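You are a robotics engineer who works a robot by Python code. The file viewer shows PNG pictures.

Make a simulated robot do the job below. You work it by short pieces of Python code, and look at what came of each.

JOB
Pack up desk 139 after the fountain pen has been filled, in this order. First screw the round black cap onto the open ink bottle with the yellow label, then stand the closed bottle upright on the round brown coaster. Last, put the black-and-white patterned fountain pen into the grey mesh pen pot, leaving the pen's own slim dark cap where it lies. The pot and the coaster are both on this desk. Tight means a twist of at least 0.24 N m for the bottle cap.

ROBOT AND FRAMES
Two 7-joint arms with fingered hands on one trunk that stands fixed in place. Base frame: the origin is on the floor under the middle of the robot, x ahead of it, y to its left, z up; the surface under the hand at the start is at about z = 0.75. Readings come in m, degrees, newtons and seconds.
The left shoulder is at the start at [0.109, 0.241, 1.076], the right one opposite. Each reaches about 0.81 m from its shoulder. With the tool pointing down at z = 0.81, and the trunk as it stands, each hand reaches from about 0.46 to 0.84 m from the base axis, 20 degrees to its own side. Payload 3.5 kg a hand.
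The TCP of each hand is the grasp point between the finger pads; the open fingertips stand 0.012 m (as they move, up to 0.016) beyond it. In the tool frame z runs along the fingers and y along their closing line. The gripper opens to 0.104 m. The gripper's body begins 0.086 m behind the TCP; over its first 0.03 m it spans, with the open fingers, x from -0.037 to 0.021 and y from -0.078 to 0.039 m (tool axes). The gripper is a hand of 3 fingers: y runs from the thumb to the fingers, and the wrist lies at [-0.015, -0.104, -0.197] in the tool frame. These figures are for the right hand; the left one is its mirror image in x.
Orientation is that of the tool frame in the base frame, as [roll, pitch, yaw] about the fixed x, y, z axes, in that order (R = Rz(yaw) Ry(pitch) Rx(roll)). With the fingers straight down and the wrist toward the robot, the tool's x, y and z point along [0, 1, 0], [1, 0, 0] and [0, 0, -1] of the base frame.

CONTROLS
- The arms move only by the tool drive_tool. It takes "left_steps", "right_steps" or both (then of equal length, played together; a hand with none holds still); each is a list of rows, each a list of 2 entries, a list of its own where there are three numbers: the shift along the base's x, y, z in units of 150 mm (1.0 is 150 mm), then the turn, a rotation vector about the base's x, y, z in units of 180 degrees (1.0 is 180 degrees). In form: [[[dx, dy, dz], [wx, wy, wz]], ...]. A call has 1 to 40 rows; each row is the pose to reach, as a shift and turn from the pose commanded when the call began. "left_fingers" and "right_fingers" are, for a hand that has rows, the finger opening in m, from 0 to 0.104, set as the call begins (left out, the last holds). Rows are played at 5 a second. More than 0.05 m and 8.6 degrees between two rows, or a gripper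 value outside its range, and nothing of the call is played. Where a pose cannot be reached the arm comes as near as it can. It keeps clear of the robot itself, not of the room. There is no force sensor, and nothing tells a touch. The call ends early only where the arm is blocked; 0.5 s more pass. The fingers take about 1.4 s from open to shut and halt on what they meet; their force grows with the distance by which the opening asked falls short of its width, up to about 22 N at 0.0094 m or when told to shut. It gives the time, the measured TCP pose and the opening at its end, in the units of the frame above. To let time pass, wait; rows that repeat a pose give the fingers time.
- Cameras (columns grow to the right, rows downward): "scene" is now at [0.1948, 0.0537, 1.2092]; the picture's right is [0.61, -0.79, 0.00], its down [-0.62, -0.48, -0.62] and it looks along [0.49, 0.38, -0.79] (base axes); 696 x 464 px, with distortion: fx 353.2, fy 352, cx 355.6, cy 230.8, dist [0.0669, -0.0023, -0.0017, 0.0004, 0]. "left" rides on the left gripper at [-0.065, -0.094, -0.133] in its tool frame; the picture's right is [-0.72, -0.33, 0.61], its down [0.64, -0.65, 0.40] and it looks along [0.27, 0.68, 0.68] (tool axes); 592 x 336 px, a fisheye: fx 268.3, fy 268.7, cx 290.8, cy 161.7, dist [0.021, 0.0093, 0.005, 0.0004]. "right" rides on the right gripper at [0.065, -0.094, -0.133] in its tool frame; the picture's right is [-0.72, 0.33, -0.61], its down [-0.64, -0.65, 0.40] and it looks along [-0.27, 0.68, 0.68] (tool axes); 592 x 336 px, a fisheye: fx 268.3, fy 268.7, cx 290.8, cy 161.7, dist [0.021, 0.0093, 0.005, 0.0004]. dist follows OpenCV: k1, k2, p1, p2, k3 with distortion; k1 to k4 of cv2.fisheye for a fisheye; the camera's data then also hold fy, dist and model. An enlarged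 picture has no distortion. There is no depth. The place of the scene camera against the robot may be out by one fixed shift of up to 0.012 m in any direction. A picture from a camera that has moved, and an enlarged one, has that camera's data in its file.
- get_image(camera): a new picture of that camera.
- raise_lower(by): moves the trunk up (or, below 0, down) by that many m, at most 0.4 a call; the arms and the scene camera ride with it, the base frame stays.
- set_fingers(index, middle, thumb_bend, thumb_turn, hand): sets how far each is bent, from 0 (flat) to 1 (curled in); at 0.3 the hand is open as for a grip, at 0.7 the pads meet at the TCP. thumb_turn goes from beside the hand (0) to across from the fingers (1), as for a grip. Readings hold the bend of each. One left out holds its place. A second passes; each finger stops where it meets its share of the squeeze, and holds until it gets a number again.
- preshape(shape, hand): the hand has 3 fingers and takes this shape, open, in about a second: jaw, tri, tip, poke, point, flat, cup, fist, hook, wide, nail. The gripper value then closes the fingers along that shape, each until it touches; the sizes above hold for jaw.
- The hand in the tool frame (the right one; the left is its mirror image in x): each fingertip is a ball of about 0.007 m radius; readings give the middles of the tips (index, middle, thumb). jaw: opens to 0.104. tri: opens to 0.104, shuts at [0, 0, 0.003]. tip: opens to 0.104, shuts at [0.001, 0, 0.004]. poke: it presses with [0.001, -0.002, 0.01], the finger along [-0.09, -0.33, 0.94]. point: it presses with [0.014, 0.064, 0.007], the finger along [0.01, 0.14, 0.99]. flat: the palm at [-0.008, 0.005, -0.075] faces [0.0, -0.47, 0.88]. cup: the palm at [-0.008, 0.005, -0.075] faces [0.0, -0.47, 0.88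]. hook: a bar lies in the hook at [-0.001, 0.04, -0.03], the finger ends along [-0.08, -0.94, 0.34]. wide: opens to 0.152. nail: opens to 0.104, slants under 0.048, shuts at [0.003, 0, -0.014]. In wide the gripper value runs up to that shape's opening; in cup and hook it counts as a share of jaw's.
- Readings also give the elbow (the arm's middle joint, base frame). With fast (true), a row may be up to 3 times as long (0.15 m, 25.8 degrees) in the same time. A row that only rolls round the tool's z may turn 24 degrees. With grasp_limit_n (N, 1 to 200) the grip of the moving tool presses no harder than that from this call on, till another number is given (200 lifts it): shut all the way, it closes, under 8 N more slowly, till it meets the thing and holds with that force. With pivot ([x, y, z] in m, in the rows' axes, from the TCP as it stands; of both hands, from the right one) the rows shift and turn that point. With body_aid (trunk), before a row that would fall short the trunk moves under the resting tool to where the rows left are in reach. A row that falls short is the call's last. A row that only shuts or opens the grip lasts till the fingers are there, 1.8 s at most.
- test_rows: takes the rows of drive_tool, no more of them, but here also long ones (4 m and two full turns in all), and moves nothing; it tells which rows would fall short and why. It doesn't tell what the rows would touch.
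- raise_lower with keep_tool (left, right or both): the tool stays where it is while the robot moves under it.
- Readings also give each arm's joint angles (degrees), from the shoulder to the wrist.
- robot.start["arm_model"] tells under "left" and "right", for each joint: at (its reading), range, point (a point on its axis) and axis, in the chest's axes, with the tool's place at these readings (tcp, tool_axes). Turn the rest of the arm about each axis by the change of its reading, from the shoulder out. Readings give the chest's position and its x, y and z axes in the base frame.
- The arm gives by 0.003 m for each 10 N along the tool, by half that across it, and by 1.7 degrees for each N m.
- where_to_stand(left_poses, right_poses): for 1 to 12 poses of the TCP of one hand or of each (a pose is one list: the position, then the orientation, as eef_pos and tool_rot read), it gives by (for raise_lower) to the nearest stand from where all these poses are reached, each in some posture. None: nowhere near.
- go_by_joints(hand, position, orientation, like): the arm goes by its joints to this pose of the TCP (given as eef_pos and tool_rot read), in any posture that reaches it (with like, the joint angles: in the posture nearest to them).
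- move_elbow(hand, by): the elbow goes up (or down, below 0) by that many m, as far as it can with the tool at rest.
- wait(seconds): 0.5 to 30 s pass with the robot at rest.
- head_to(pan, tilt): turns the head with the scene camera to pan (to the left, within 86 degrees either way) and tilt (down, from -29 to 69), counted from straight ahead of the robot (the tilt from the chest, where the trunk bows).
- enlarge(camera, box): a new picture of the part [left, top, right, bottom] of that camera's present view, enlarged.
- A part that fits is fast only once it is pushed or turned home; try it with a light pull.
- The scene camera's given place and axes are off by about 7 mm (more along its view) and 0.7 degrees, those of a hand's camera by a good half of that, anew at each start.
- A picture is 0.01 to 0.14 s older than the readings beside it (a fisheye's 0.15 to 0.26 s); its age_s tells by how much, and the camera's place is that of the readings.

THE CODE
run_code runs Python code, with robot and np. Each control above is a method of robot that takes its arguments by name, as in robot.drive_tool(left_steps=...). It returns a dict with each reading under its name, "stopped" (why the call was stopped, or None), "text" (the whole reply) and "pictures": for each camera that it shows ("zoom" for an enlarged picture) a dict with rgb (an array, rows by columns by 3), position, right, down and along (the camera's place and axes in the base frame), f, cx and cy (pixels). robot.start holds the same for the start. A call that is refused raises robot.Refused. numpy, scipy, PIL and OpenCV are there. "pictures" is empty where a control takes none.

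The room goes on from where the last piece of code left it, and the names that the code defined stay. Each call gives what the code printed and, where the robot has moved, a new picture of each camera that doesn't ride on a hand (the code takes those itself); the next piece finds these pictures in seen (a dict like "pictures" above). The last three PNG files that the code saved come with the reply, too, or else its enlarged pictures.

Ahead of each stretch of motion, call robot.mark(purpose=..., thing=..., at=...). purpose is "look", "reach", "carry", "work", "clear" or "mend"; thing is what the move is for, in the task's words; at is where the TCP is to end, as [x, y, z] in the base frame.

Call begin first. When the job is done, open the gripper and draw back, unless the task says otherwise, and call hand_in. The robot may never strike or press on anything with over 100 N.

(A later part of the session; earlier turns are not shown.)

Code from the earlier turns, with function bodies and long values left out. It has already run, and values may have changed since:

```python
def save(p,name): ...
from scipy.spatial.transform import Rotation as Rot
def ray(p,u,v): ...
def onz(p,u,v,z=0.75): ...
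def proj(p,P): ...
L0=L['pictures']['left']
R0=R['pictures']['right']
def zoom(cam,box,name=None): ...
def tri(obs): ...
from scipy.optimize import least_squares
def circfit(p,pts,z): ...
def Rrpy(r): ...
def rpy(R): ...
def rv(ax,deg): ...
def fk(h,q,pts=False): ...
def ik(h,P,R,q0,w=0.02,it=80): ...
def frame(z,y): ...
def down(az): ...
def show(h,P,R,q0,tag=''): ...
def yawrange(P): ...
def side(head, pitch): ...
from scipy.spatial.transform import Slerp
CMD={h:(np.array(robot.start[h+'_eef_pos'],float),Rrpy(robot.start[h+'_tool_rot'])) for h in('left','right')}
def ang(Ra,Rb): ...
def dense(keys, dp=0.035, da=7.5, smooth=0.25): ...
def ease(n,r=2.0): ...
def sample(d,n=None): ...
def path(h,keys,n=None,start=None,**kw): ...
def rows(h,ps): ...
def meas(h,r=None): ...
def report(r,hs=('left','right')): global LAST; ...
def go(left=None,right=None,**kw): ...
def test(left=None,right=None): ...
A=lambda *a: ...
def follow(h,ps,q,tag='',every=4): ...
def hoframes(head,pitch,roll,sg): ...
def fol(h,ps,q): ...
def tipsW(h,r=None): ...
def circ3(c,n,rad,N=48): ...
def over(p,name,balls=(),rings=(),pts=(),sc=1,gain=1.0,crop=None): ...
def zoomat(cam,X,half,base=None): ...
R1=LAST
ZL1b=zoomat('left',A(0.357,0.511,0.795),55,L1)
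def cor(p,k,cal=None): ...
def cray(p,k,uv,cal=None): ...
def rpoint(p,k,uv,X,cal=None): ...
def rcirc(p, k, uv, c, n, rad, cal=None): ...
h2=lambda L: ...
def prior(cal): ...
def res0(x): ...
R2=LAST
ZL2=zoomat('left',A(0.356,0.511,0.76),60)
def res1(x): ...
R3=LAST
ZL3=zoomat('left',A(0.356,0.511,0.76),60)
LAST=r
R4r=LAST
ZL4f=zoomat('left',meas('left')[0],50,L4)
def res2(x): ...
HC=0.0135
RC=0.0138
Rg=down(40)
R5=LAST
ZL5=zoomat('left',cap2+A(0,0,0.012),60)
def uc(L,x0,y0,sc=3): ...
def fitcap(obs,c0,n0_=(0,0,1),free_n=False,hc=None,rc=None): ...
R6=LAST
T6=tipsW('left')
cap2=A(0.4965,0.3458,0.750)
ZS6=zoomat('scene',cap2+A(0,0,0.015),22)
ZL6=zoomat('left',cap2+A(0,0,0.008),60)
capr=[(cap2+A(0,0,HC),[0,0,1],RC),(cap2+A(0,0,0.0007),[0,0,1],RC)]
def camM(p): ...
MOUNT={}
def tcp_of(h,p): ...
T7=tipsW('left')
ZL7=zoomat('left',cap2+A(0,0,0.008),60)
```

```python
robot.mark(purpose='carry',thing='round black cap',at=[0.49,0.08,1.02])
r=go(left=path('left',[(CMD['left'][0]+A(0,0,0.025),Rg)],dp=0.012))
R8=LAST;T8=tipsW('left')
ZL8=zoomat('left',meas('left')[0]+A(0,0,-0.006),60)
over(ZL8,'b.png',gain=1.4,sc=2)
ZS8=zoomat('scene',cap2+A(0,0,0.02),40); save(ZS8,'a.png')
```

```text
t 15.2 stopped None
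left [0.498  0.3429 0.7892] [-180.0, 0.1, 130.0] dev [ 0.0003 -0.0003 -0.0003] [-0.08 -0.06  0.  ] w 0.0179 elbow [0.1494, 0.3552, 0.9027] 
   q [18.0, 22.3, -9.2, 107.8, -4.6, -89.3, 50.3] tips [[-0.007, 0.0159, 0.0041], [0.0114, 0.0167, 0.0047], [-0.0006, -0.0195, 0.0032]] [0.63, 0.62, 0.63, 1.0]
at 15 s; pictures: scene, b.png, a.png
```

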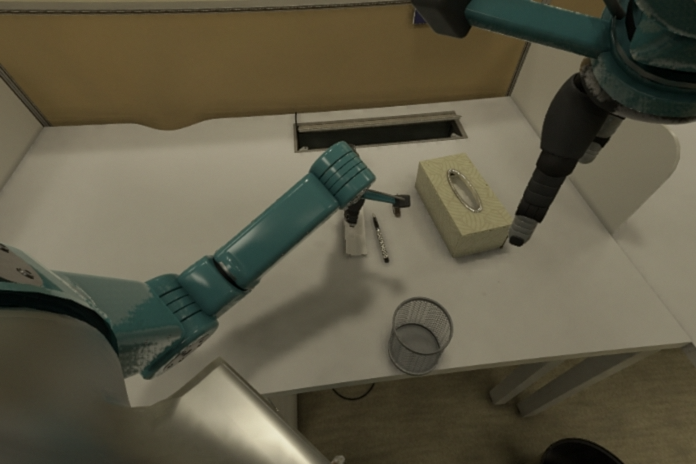

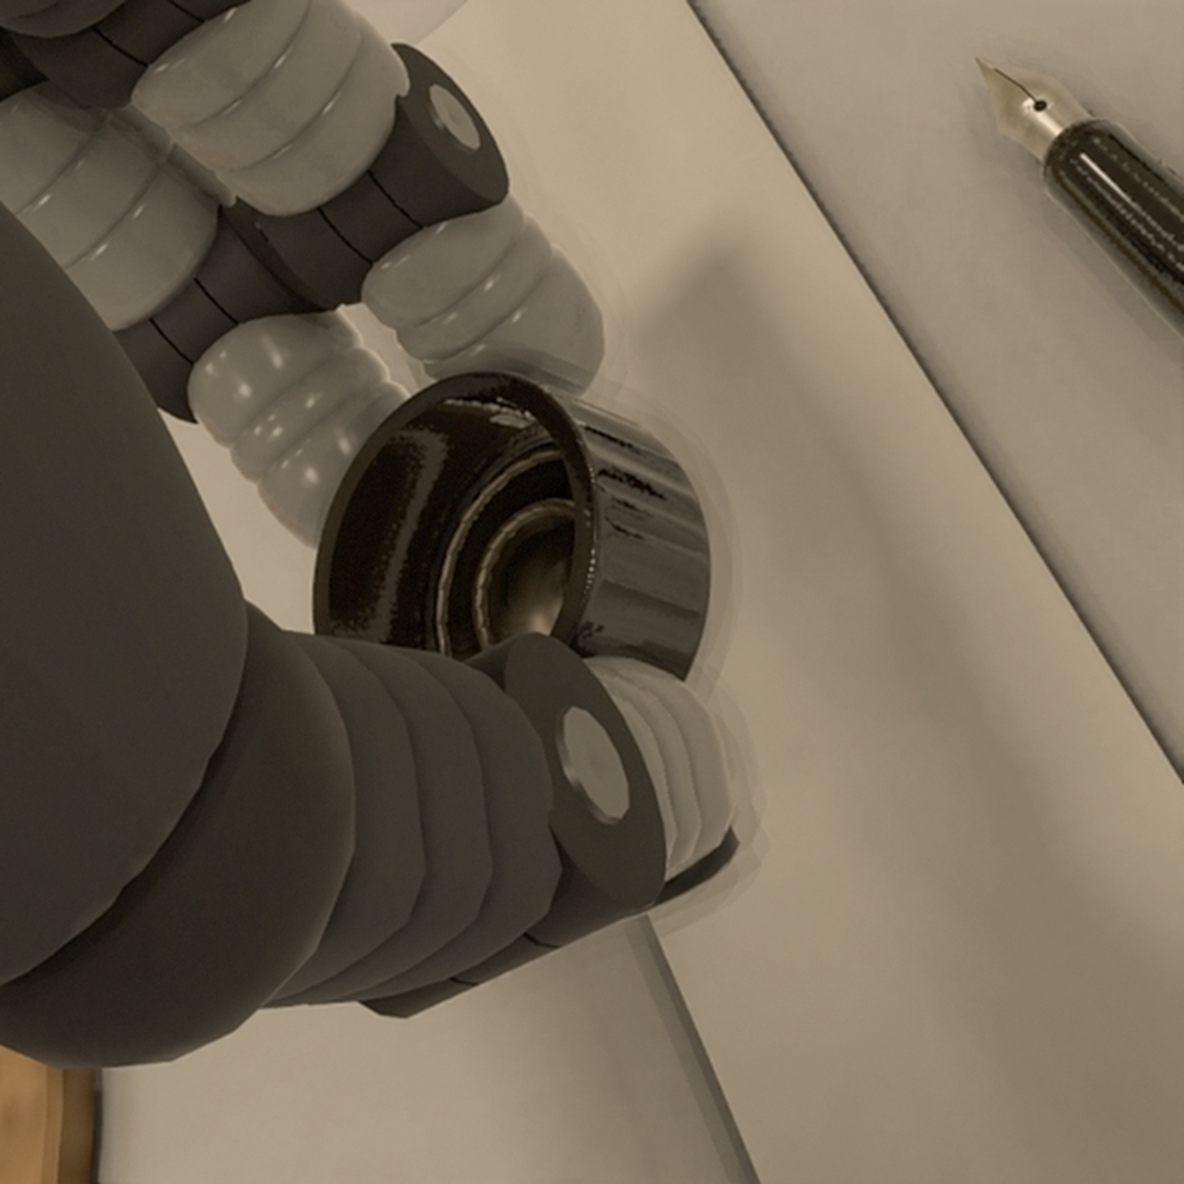

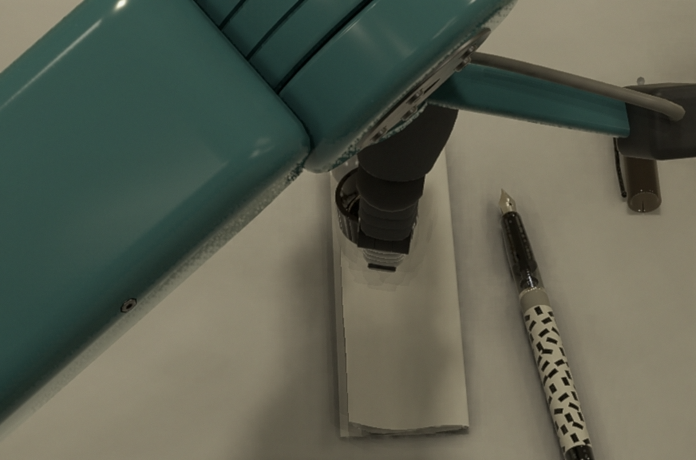

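```python
MOUNT['left']=(A(-0.0653,-0.0952,-0.1336),MOUNT['left'][1])
def intool(h,p):
    q=dict(p); q['position']=MOUNT[h][0].copy(); q['right'],q['down'],q['along']=MOUNT[h][1].T; return q
c8=h2([(313,600),(322,530),(350,462),(395,408),(440,381),(480,372),(525,381),(565,408),(590,460),(598,520),(593,585),(572,640)])
c8b=h2([(668,440),(697,490),(710,560),(705,620),(688,675)])
ZL8t=intool('left',ZL8)
cb,cn,e=fitcap([(ZL8t,'L',c8,c8b)],A(0.002,0,0.014),(0,0,-1),free_n=True); print(cb,cn,e,'rim',cb+HC*cn)
c7=h2([(359,580),(370,505),(400,440),(450,385),(500,357),(540,350),(585,365),(622,400),(645,465),(648,540),(635,610)])
c7b=h2([(720,430),(748,485),(759,550),(752,610),(735,657)])
print('before lift',fitcap([(intool('left',ZL7),'L',c7,c7b)],A(0.002,0,0.014),(0,0,-1),free_n=True))
Tt=np.array(R8['left_fingertips'])
over(cor(ZL8t,'L'),'b.png',balls=Tt,rings=[(cb+HC*cn,cn,RC),(cb+0.0007*cn,cn,RC)],gain=1.4,sc=2)
```

```text
[ 0.0031 -0.0002  0.0121] [ 0.0867 -0.0129 -0.9962] 0.12 rim [ 0.0043 -0.0004 -0.0013]
before lift (array([0.0031, 0.    , 0.0129]), array([ 0.068 , -0.0282, -0.9973]), 0.11)
at 15 s; pictures: b.png
```

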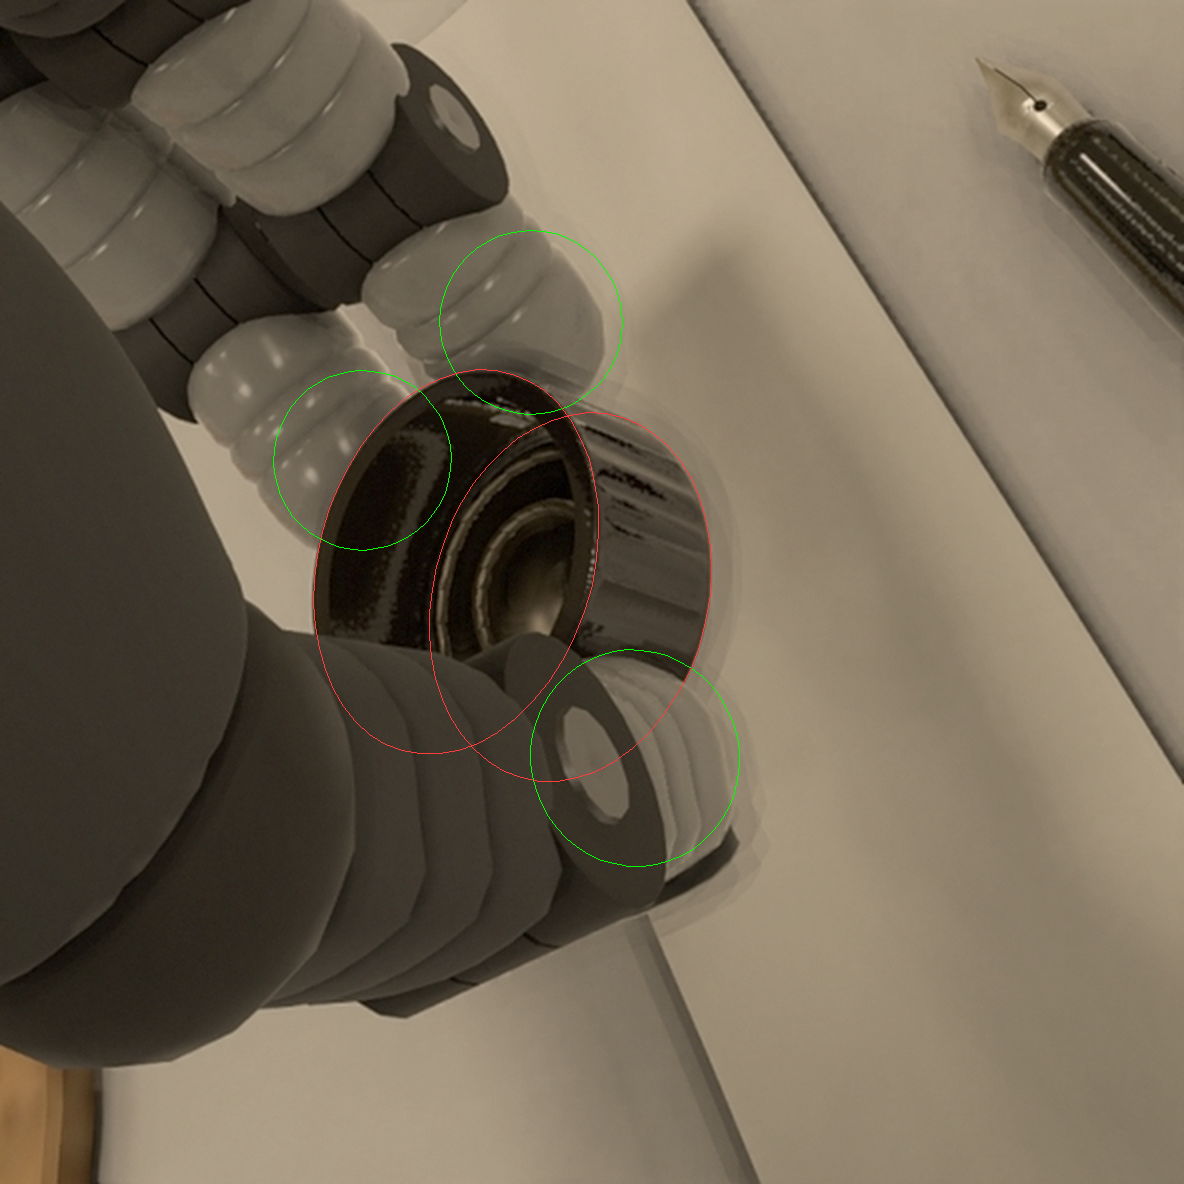

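```python
capL_top=A(0.0031,-0.0002,0.0121); nL=A(0.07,-0.013,-1.0); nL/=np.linalg.norm(nL)
def right_for(PL,RL,psi,depth=0.0042,back=0.0):
    n=RL@nL; top=PL+RL@capL_top
    y=RL@A(np.sin(np.radians(psi)),np.cos(np.radians(psi)),0)
    RR=frame(n,y)
    # cap top centre in right tool frame: (-0.0025, 0, 0.004-depth)
    return top-RR@A(-0.0025,0.0,0.004-depth+back),RR
qLn=np.array(LAST['left_joint angles']);qRn=np.array(LAST['right_joint angles'])
for h in('left','right'): print(fk(h,LAST[h+'_joint angles'])[0]-meas(h)[0])
def leftho(head,pitch,phi): return hoframes(head,pitch,phi+90,-1)[0]
for HO in (A(0.48,0.10,1.04),):
  for head,pitch in((90,15),(90,30),(80,25)):
    for phi,psi in((-75,-100),(-60,-100),(-45,-100),(45,100),(20,100),(70,100)):
        RL=leftho(head,pitch,phi); PR,RR=right_for(HO,RL,psi,back=0.05)
        a=fol('left',path('left',[(HO,RL)],n=10),qLn); b=fol('right',path('right',[(PR,RR)],n=8),qRn)
        print(head,pitch,phi,psi,'rot %.0f %.0f'%(ang(CMD['left'][1],RL),ang(CMD['right'][1],RR)),'L',a[0].round(0),'e%.3f m%.0f'%(a[1],a[2]),a[3].round(2),'| R',b[0].round(0),'e%.3f m%.0f'%(b[1],b[2]),b[3].round(2))
```

```text
[ 0.0003  0.0004 -0.0008]
[ 0.0004 -0.0008  0.0002]
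90 15 -75 -100 rot 109 79 L [  32.    7.    9.  109.   77. -103.  116.] e0.000 m12 [0.22 0.28 0.91] | R [ 60.  40. -67. 115.  18.  -9. 106.] e0.000 m29 [ 0.27 -0.42  1.03]
90 15 -60 -100 rot 106 84 L [  29.   -3.   16.  114.   68. -104.  100.] e0.000 m11 [0.2  0.23 0.9 ] | R [ 59.  39. -67. 110.  11.   4.  98.] e0.000 m34 [ 0.27 -0.41  1.03]
90 15 -45 -100 rot 105 90 L [  25.   -9.   20.  117.   64. -100.   83.] e0.000 m14 [0.19 0.2  0.9 ] | R [ 59.  38. -67. 104.   6.  16.  91.] e0.000 m40 [ 0.28 -0.4   1.02]
90 15 45 100 rot 127 89 L [ 16.   2.   3.  94. 129. -60. -39.] e0.000 m25 [0.14 0.25 0.88] | R [ 80.  31. -66. 117.  64. -69. 152.] e0.000 m20 [ 0.33 -0.38  1.1 ]
90 15 20 100 rot 116 103 L [ 11.  -0.   7. 106. 106. -55.   0.] e0.000 m23 [0.12 0.24 0.88] | R [ 85.  28. -66. 106.  85. -76. 159.] e0.000 m13 [ 0.35 -0.36  1.12]
90 15 70 100 rot 139 79 L [ 42.  36. -57.  80.  24.  70.  68.] e0.000 m45 [0.23 0.4  0.97] | R [ 73.  35. -67. 125.  41. -59. 143.] e0.000 m19 [ 0.31 -0.39  1.07]
90 30 -75 -100 rot 123 65 L [  28.   -1.   15.  104.   83. -101.  109.] e0.000 m14 [0.2  0.25 0.9 ] | R [ 77.  41. -75. 119.  40. -25.  91.] e0.000 m25 [ 0.31 -0.42  1.09]
90 30 -60 -100 rot 121 71 L [  25.  -10.   23.  109.   75. -101.   94.] e0.000 m13 [0.19 0.2  0.9 ] | R [ 81.  42. -82. 114.  42. -10.  77.] e0.000 m30 [ 0.31 -0.42  1.11]
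90 30 -45 -100 rot 120 79 L [ 21. -14.  24. 111.  74. -94.  79.] e0.000 m9 [0.17 0.18 0.89] | R [ 90.  41. -94. 109.  44.   7.  67.] e0.000 m35 [ 0.32 -0.42  1.14]
90 30 45 100 rot 137 78 L [ 16.  -7.   6.  86. 137. -66. -45.] e0.000 m16 [0.14 0.2  0.88] | R [ 93.  24. -71. 111.  70. -83. 152.] e0.000 m20 [ 0.36 -0.34  1.16]
90 30 20 100 rot 129 95 L [ 10.  -9.   9.  99. 117. -57.  -8.] e0.000 m14 [0.11 0.2  0.88] | R [ 97.  19. -71.  98.  88. -88. 162.] e0.000 m10 [ 0.37 -0.31  1.18]
90 30 70 100 rot 147 66 L [ 36.  24. -48.  72.  23.  79.  72.] e0.000 m36 [0.22 0.34 0.93] | R [ 88.  29. -72. 122.  51. -74. 140.] e0.000 m22 [ 0.35 -0.36  1.13]
80 25 -75 -100 rot 117 67 L [  34.    8.    7.   95.   90. -103.  107.] e0.000 m12 [0.23 0.29 0.92] | R [ 69.  40. -74. 127.   8. -35. 118.] e0.000 m17 [ 0.29 -0.42  1.06]
80 25 -60 -100 rot 115 71 L [  31.   -0.   16.  101.   82. -103.   94.] e0.000 m12 [0.21 0.25 0.91] | R [ 67.  41. -73. 123.   2. -23. 109.] e0.000 m21 [ 0.29 -0.42  1.06]
80 25 -45 -100 rot 115 77 L [  28.   -9.   23.  104.   76. -102.   79.] e0.000 m13 [0.2  0.21 0.9 ] | R [ 65.  42. -71. 119.  -2.  -9.  99.] e0.000 m25 [ 0.28 -0.42  1.05]
80 25 45 100 rot 137 88 L [ 21.  -4.   7.  83. 132. -72. -35.] e0.000 m19 [0.16 0.22 0.89] | R [ 90.  24. -70. 119.  62. -85. 168.] e0.000 m4 [ 0.36 -0.34  1.14]
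80 25 20 100 rot 128 105 L [ 17.  -6.  12.  95. 112. -68.   1.] e0.000 m17 [0.14 0.22 0.88] | R [  76.   13.  -49.  107.   68. -105.  172.] e0.000 m0 [ 0.36 -0.29  1.08]
80 25 70 100 rot 149 75 L [ 45.  28. -59.  67.  25.  83.  79.] e0.000 m32 [0.25 0.36 0.96] | R [ 85.  27. -74. 128.  40. -81. 157.] e0.000 m15 [ 0.35 -0.36  1.12]
at 15 s; pictures: none, as the robot has not moved
```

```python
HO=A(0.48,0.10,1.04); RLh=leftho(85,25,-72)
PRp,RRh=right_for(HO,RLh,-100,back=0.04)
Pl,Rl=CMD['left']
mid=Slerp([0,1],Rot.from_matrix([Rl,RLh]))(0.25).as_matrix()
pl=path('left',[(Pl+A(-0.003,-0.04,0.085),mid),(HO,RLh)],dp=0.03,da=7)
pr=path('right',[(PRp,RRh)],n=len(pl)-3)
print(len(pl),PRp)
t=test(pl,pr)
if 'every row is in reach' in t['text']:
    robot.mark(purpose='carry',thing='round black cap',at=HO.tolist())
    r=go(left=pl,right=pr,right_fingers=0.046)
    R9=LAST
    capW=HO+RLh@capL_top
    ZS9=zoomat('scene',capW-0.015*RRh[:,2],45); ZL9=zoomat('left',capW-0.015*RRh[:,2],70); ZR9=zoomat('right',capW-0.015*RRh[:,2],70)
    T9=np.r_[tipsW('left'),tipsW('right')]; Pm,Rm=meas('left'); n=Rm@nL; top=Pm+Rm@capL_top
    capr=[(top+HC*n,n,RC),(top+0.0007*n,n,RC)]
    over(cor(ZS9,'S'),'a.png',balls=T9,rings=capr,gain=1.4); over(cor(ZL9,'L'),'b.png',balls=T9,rings=capr,gain=1.4,sc=2); over(cor(ZR9,'R'),'c.png',balls=T9,rings=capr,gain=1.4,sc=2)
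```

```text
19 [0.4746 0.0541 1.0636]
every row is in reach
left fingertips at the last pose, as now bent (base frame): [[0.491, 0.09, 1.03], [0.474, 0.089, 1.024], [0.475, 0.106, 1.057]]
right fingertips at the last pose, as now bent (base frame): [[0.525, 0.07, 1.091], [0.533, 0.064, 1.077], [0.422, 0.046, 1.04]]
t 19.4 stopped None
left [0.4817 0.1012 1.0393] [-63.6, 16.3, -177.1] dev [ 0.0017  0.0012 -0.0007] [-0.27 -0.05  0.  ] w 0.0178 elbow [0.2056, 0.3246, 0.9189] 
   q [29.2, 15.6, 1.6, 101.4, 93.8, -88.8, 106.4] tips [[-0.007, 0.0159, 0.0041], [0.0114, 0.0167, 0.0047], [0.0013, -0.0193, 0.0029]] [0.63, 0.62, 0.63, 1.0]
right [0.4748 0.0534 1.0652] [137.5, -54.0, 138.0] dev [ 0.0002 -0.0007  0.0016] [-0.22 -0.   -0.03] w 0.0461 elbow [0.2942, -0.4109, 1.0642] 
   q [69.8, 39.7, -73.7, 120.9, 15.6, -24.6, 108.2] tips [[0.006, 0.0295, 0.0036], [-0.0109, 0.03, 0.0043], [-0.0001, -0.0317, 0.0031]] [0.53, 0.53, 0.51, 1.0]
at 19 s; pictures: scene, a.png, b.png, c.png
```

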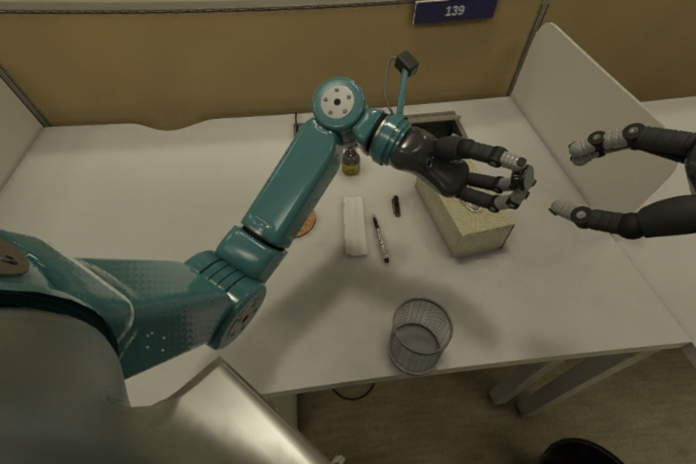

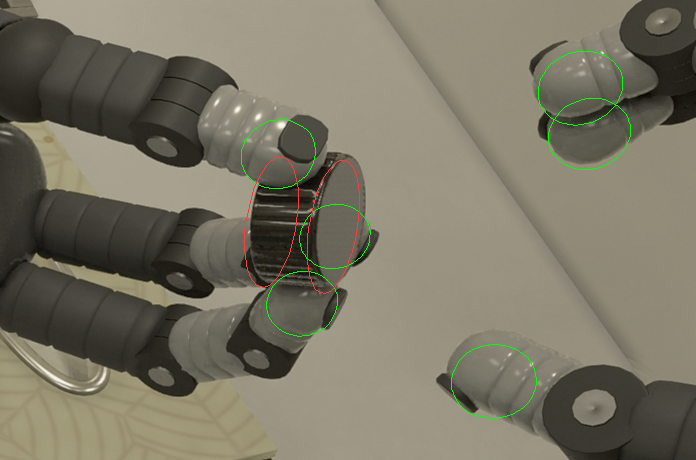

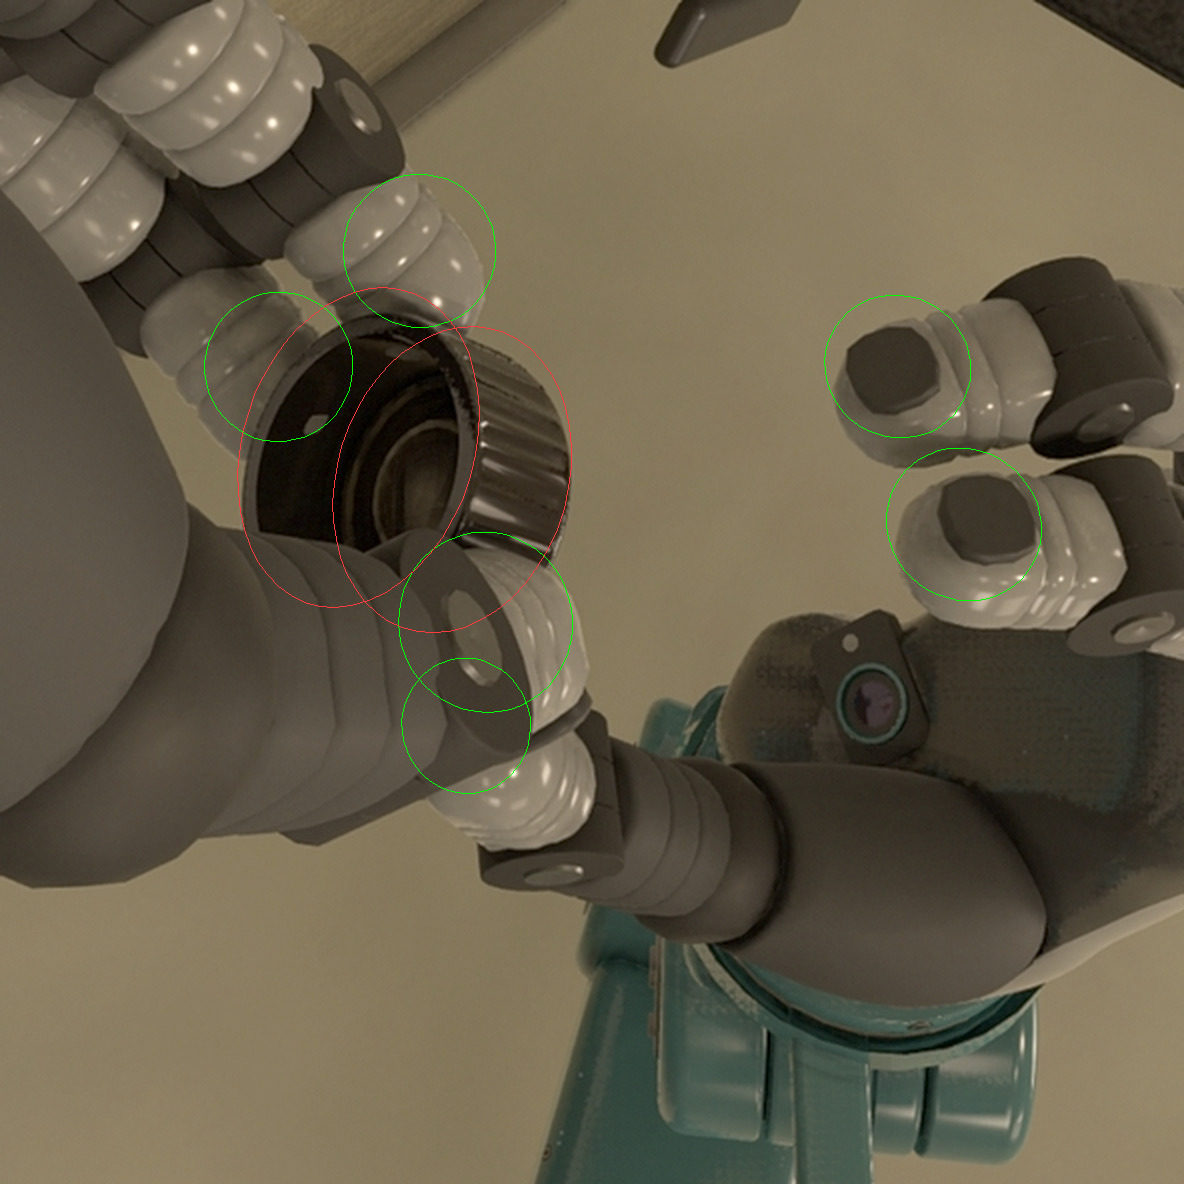

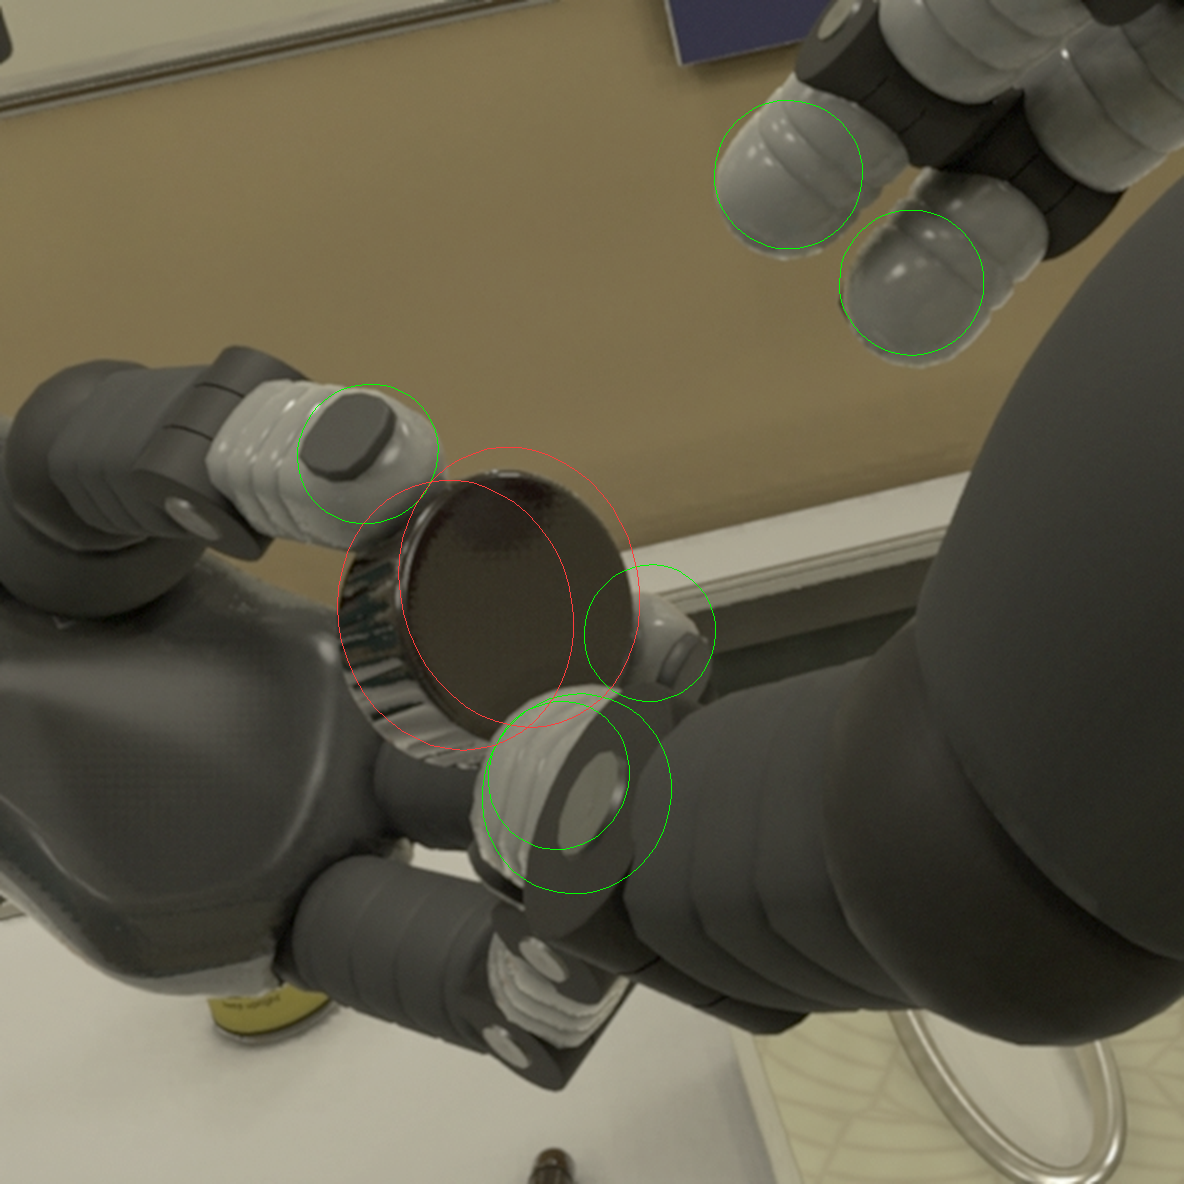

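```python
def relfit(views,cap_obs,c0,n0_,free_n=True,sig_n=0.06):
    # views: list of (pic,key,[(uv,Xworld)...]); each camera gets a small extra shift fixed by the reference tips
    n0_=np.array(n0_,float); e1=np.cross(n0_,[0.3,0.5,0.81]);e1/=np.linalg.norm(e1);e2=np.cross(n0_,e1)
    def nn(x): n=n0_+x[3]*e1+x[4]*e2; return n/np.linalg.norm(n)
    def f(x):
        out=[x[3:5]/sig_n]; n=nn(x)
        for i,((p_,k,ref),(rim,base)) in enumerate(zip(views,cap_obs)):
            d=x[5+3*i:8+3*i]; out.append(d/0.002)
            for uv,X in ref: out.append(rpoint(p_,k,uv,X+d)/0.0007)
            if len(rim): out.append(rcirc(p_,k,rim,x[:3]+d+HC*n,n,RC)/0.0005)
            if len(base): out.append(rcirc(p_,k,base,x[:3]+d+0.0007*n,n,RC)/0.0005)
        return np.concatenate(out)
    s=least_squares(f,np.r_[c0,0,0,np.zeros(3*len(views))],x_scale=0.003)
    print('cost %.1f'%s.cost,'shifts',s.x[5:].reshape(-1,3).round(4).tolist())
    return s.x[:3],nn(s.x)
TR=tipsW('right')
views=[(ZS9,'S',[((574,80),TR[0]),((588,128),TR[1]),((489,373),TR[2])]),
 (ZL9,'L',[(h2([(968,555)])[0],TR[0]),(h2([(902,397)])[0],TR[1])]),
 (ZR9,'R',[(h2([(787,185)])[0],TR[0]),(h2([(913,294)])[0],TR[1])])]
obs=[([(256,190),(251,220),(253,255),(260,277)],[(346,152),(360,165),(366,195),(362,235),(349,272),(332,287),(316,262),(312,228)]),
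 (h2([(240,500),(252,425),(285,365),(330,326),(380,313),(445,342),(473,395),(480,450),(468,525)]),h2([(535,370),(560,412),(571,475),(566,530)])),
 (h2([(350,555),(338,610),(345,675),(375,725),(420,760)]),h2([(455,482),(505,470),(560,484),(605,530),(630,590),(635,650),(400,590),(408,665),(440,715)]))]
top9,n9=relfit(views,obs,top,n)
Pr,Rr=meas('right'); print('top in right tool',Rr.T@(top9-Pr),'axis',Rr.T@n9,'| planned (-0.0025,0,0.0398)')
```

```text
cost 13.5 shifts [[0.0018, 0.0008, 0.0006], [-0.0017, 0.0014, 0.0017], [-0.0018, -0.0001, -0.001]]
top in right tool [-0.0047  0.0007  0.0417] axis [-0.0065 -0.0097  0.9999] | planned (-0.0025,0,0.0398)
at 19 s; pictures: none, as the robot has not moved
```

```python
Pt=CMD['right'][0]+RRh@A(-0.0022,0.001,0.0418)
robot.mark(purpose='reach',thing='round black cap (hand-over to the right hand)',at=Pt.round(4).tolist())
pr=path('right',[(Pt,RRh)],dp=0.016)
t=test(None,pr)
r=go(right=pr)
R10=LAST
def look3(X,hs=(38,60,60),names=('a.png','b.png','c.png'),balls=(),rings=(),sc=(1,2,2),gain=1.4):
    Z={}
    for cam,k,h,nm,s_ in zip(('scene','left','right'),'SLR',hs,names,sc):
        if h is None: continue
        Z[k]=zoomat(cam,X,h); over(cor(Z[k],k),nm,balls=balls,rings=rings,gain=gain,sc=s_)
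    return Z
Z10=look3(top9+0.006*n9,hs=(30,60,60),sc=(2,2,2),balls=tipsW('right'))
```

```text
every row is in reach
right fingertips at the last pose, as now bent (base frame): [[0.502, 0.103, 1.06], [0.509, 0.096, 1.046], [0.45, 0.089, 1.031]]
t 20.6 stopped None
right [0.4762 0.0907 1.0454] [137.5, -54.0, 138.0] dev [-0.0006 -0.0004  0.0012] [-0.22 -0.   -0.03] w 0.0461 elbow [0.3051, -0.3787, 1.0405] 
   q [66.0, 31.9, -73.2, 116.2, 11.4, -26.6, 107.0] tips [[0.006, 0.0295, 0.0036], [-0.0109, 0.03, 0.0043], [-0.0001, -0.0317, 0.0031]] [0.53, 0.53, 0.51, 1.0]
at 21 s; pictures: scene, a.png, b.png, c.png
```

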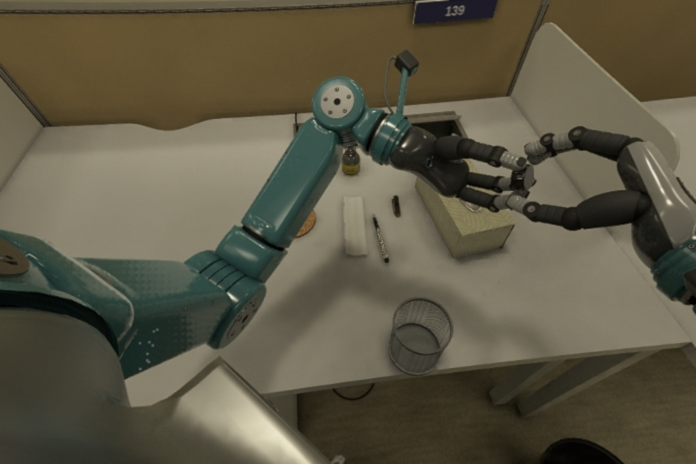

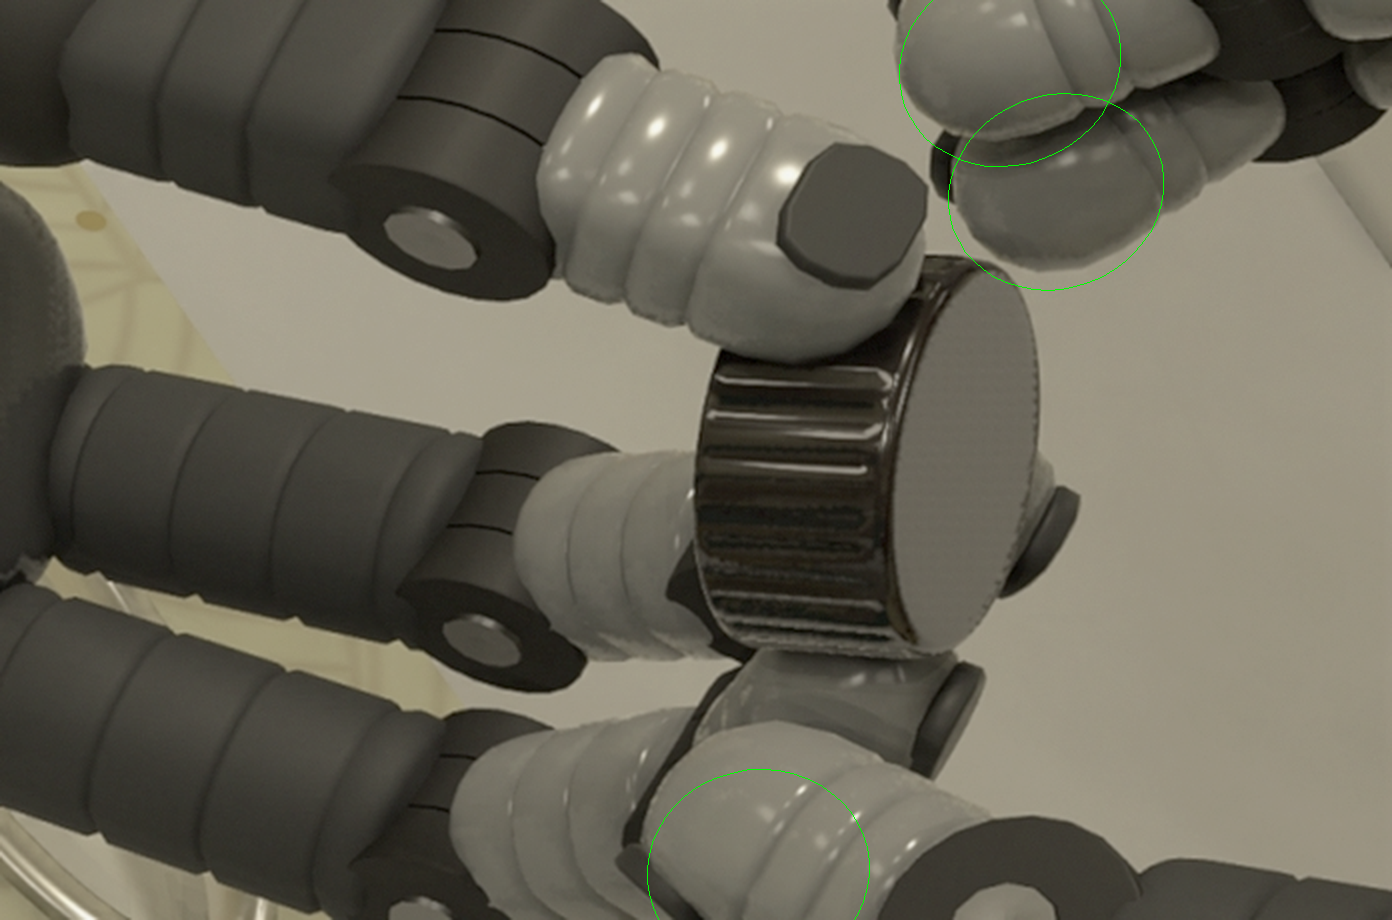

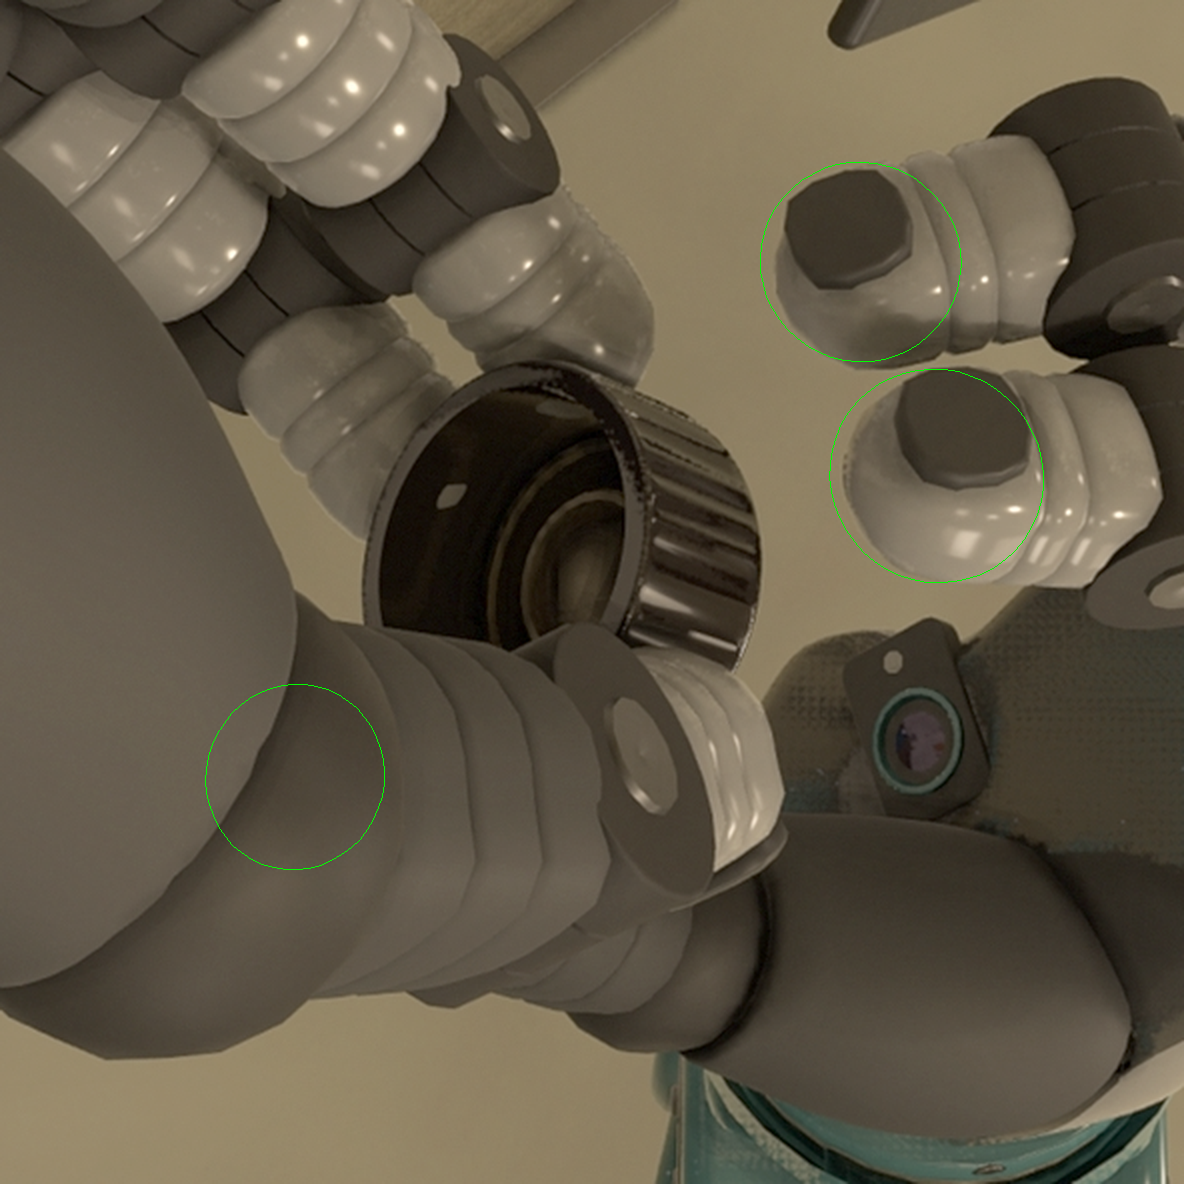

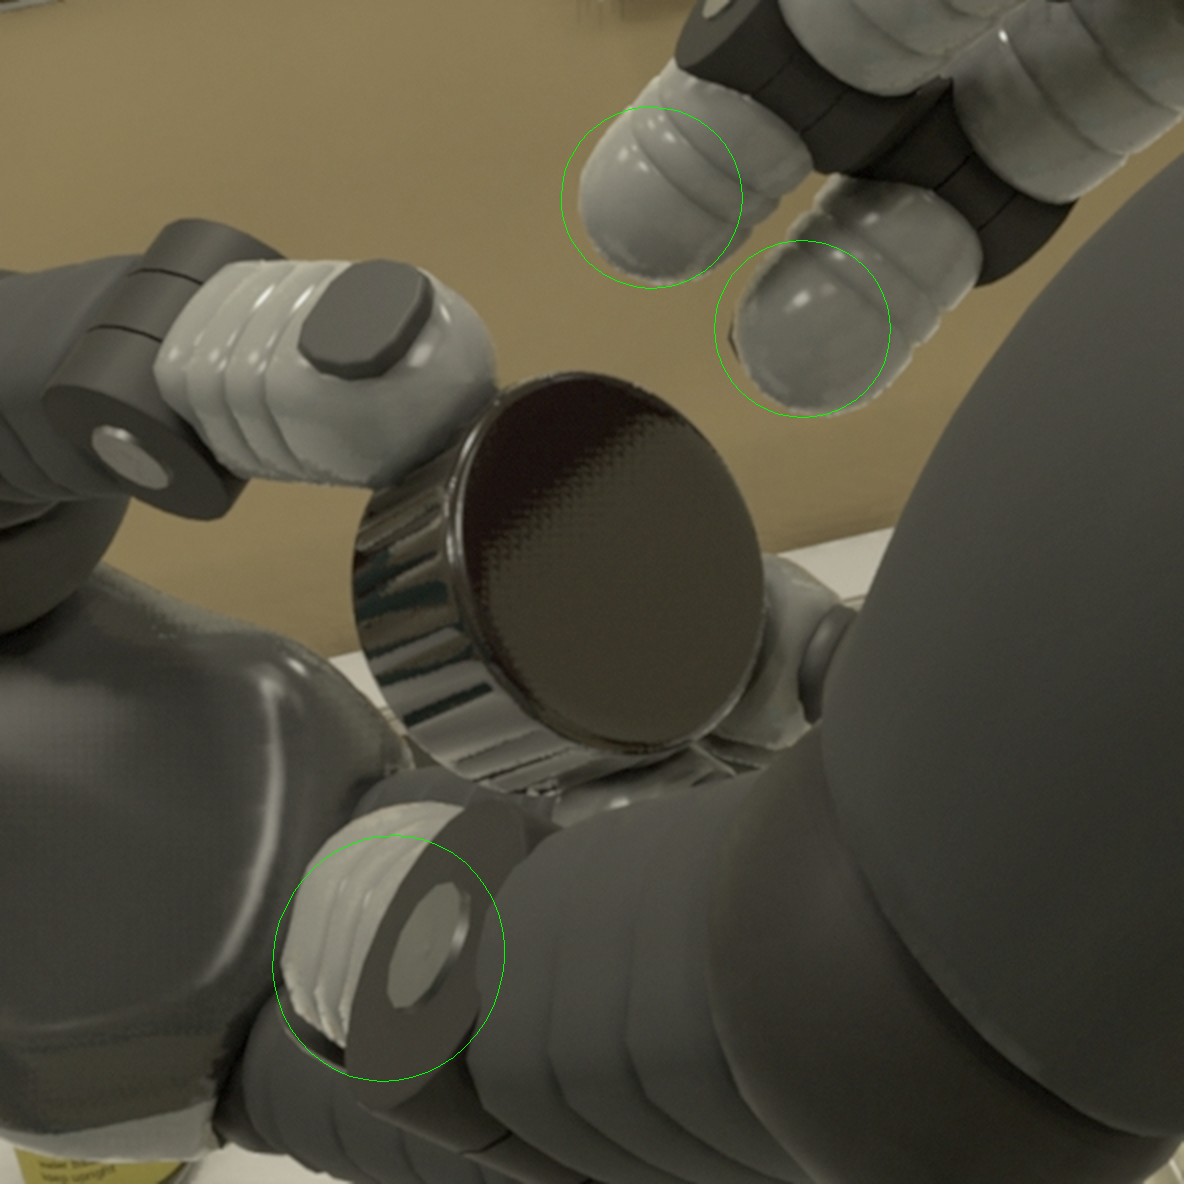

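```python
TR=tipsW('right')
views=[(Z10['S'],'S',[(h2([(1005,42)])[0],TR[0]),(h2([(1057,176)])[0],TR[1]),(h2([(760,835)])[0],TR[2])]),
 (Z10['L'],'L',[(h2([(948,482)])[0],TR[0]),(h2([(870,270)])[0],TR[1])]),
 (Z10['R'],'R',[(h2([(664,198)])[0],TR[0]),(h2([(820,328)])[0],TR[1])])]
obs=[(h2([(718,358),(700,430),(695,510),(703,585),(728,638)]),h2([(975,258),(1020,290),(1039,390),(1030,490),(1000,590),(950,652),(895,630),(880,530),(888,420)])),
 (h2([(363,590),(372,520),(400,453),(445,398),(490,371),(530,362),(575,371),(615,398),(642,450),(652,515),(645,580)]),h2([(720,432),(748,485),(761,555),(755,620),(738,668)])),
 (h2([(372,495),(355,545),(355,615),(378,685),(420,748),(480,785)]),h2([(520,382),(575,372),(640,388),(705,435),(750,510),(766,590),(750,675),(705,735),(452,530),(468,630),(520,710)]))]
top10,n10=relfit(views,obs,top9,n9)
Pr,Rr=meas('right'); print('top in right tool',Rr.T@(top10-Pr),'axis',Rr.T@n10)
TL=tipsW('left'); Pl,Rl=meas('left')
TLr=(np.array(R8['left_fingertips'])-capL_top)@Rl.T@Rr+Rr.T@(top10-Pr); print('left tips in right tool',TLr)
c=Rr.T@(top10-Pr)
for nm,x,z in(('index',0.006,0.004),('middle',-0.011,0.0045),('thumb',0,0.003)):
    y=c[1]+np.sqrt(0.02**2-(x-c[0])**2)*(-1 if nm=='thumb' else 1); print(nm,round(y,4),np.linalg.norm(TLr-A(x,y,z),axis=1))
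```

```text
cost 11.1 shifts [[0.0019, 0.0003, 0.0011], [0.0001, -0.0004, 0.0005], [0.0008, 0.0007, -0.001]]
top in right tool [-0.0017 -0.0003 -0.0002] axis [-0.0111 -0.0094  0.9999]
left tips in right tool [[-0.0194  0.0074  0.0069]
 [-0.017  -0.0109  0.0075]
 [ 0.0165  0.0073  0.0086]]
index 0.0182 [0.0278 0.0373 0.0158]
middle 0.0174 [0.0133 0.0291 0.0296]
thumb -0.0202 [0.034  0.0199 0.0326]
at 21 s; pictures: none, as the robot has not moved
```

```python
Pt2=CMD['right'][0]+RRh@A(0.0007,0,0.0002)
r=go(right=[(Pt2,RRh)]*2,right_fingers=0.0,grasp_limit_n=7)
report(r,['left'])
Z11=look3(top9+0.006*n9,hs=(34,60,60),sc=(1,2,2))
```

```text
t 22.7 stopped None
right [0.4774 0.0923 1.0439] [137.5, -54.0, 138.0] dev [ 0.0009  0.0007 -0.0008] [-0.22 -0.   -0.03] w 0.0207 elbow [0.3022, -0.3775, 1.0412] 
   q [66.0, 31.8, -73.2, 116.2, 11.4, -26.9, 107.0] tips [[0.0052, 0.0171, 0.0038], [-0.0109, 0.0172, 0.0039], [-0.0008, -0.0188, 0.0031]] [0.62, 0.63, 0.62, 1.0]
t 22.7 stopped None
left [0.4816 0.1014 1.0393] [-63.7, 16.2, -177.0] dev [ 0.0016  0.0014 -0.0007] [-0.18  0.06  0.13] w 0.0177 elbow [0.2037, 0.3191, 0.9164] 
   q [29.2, 15.7, 1.5, 101.4, 93.8, -88.9, 106.4] tips [[-0.007, 0.0159, 0.0041], [0.0114, 0.0167, 0.0047], [0.0013, -0.0193, 0.0029]] [0.63, 0.62, 0.63, 1.0]
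at 23 s; pictures: scene, a.png, b.png, c.png
```

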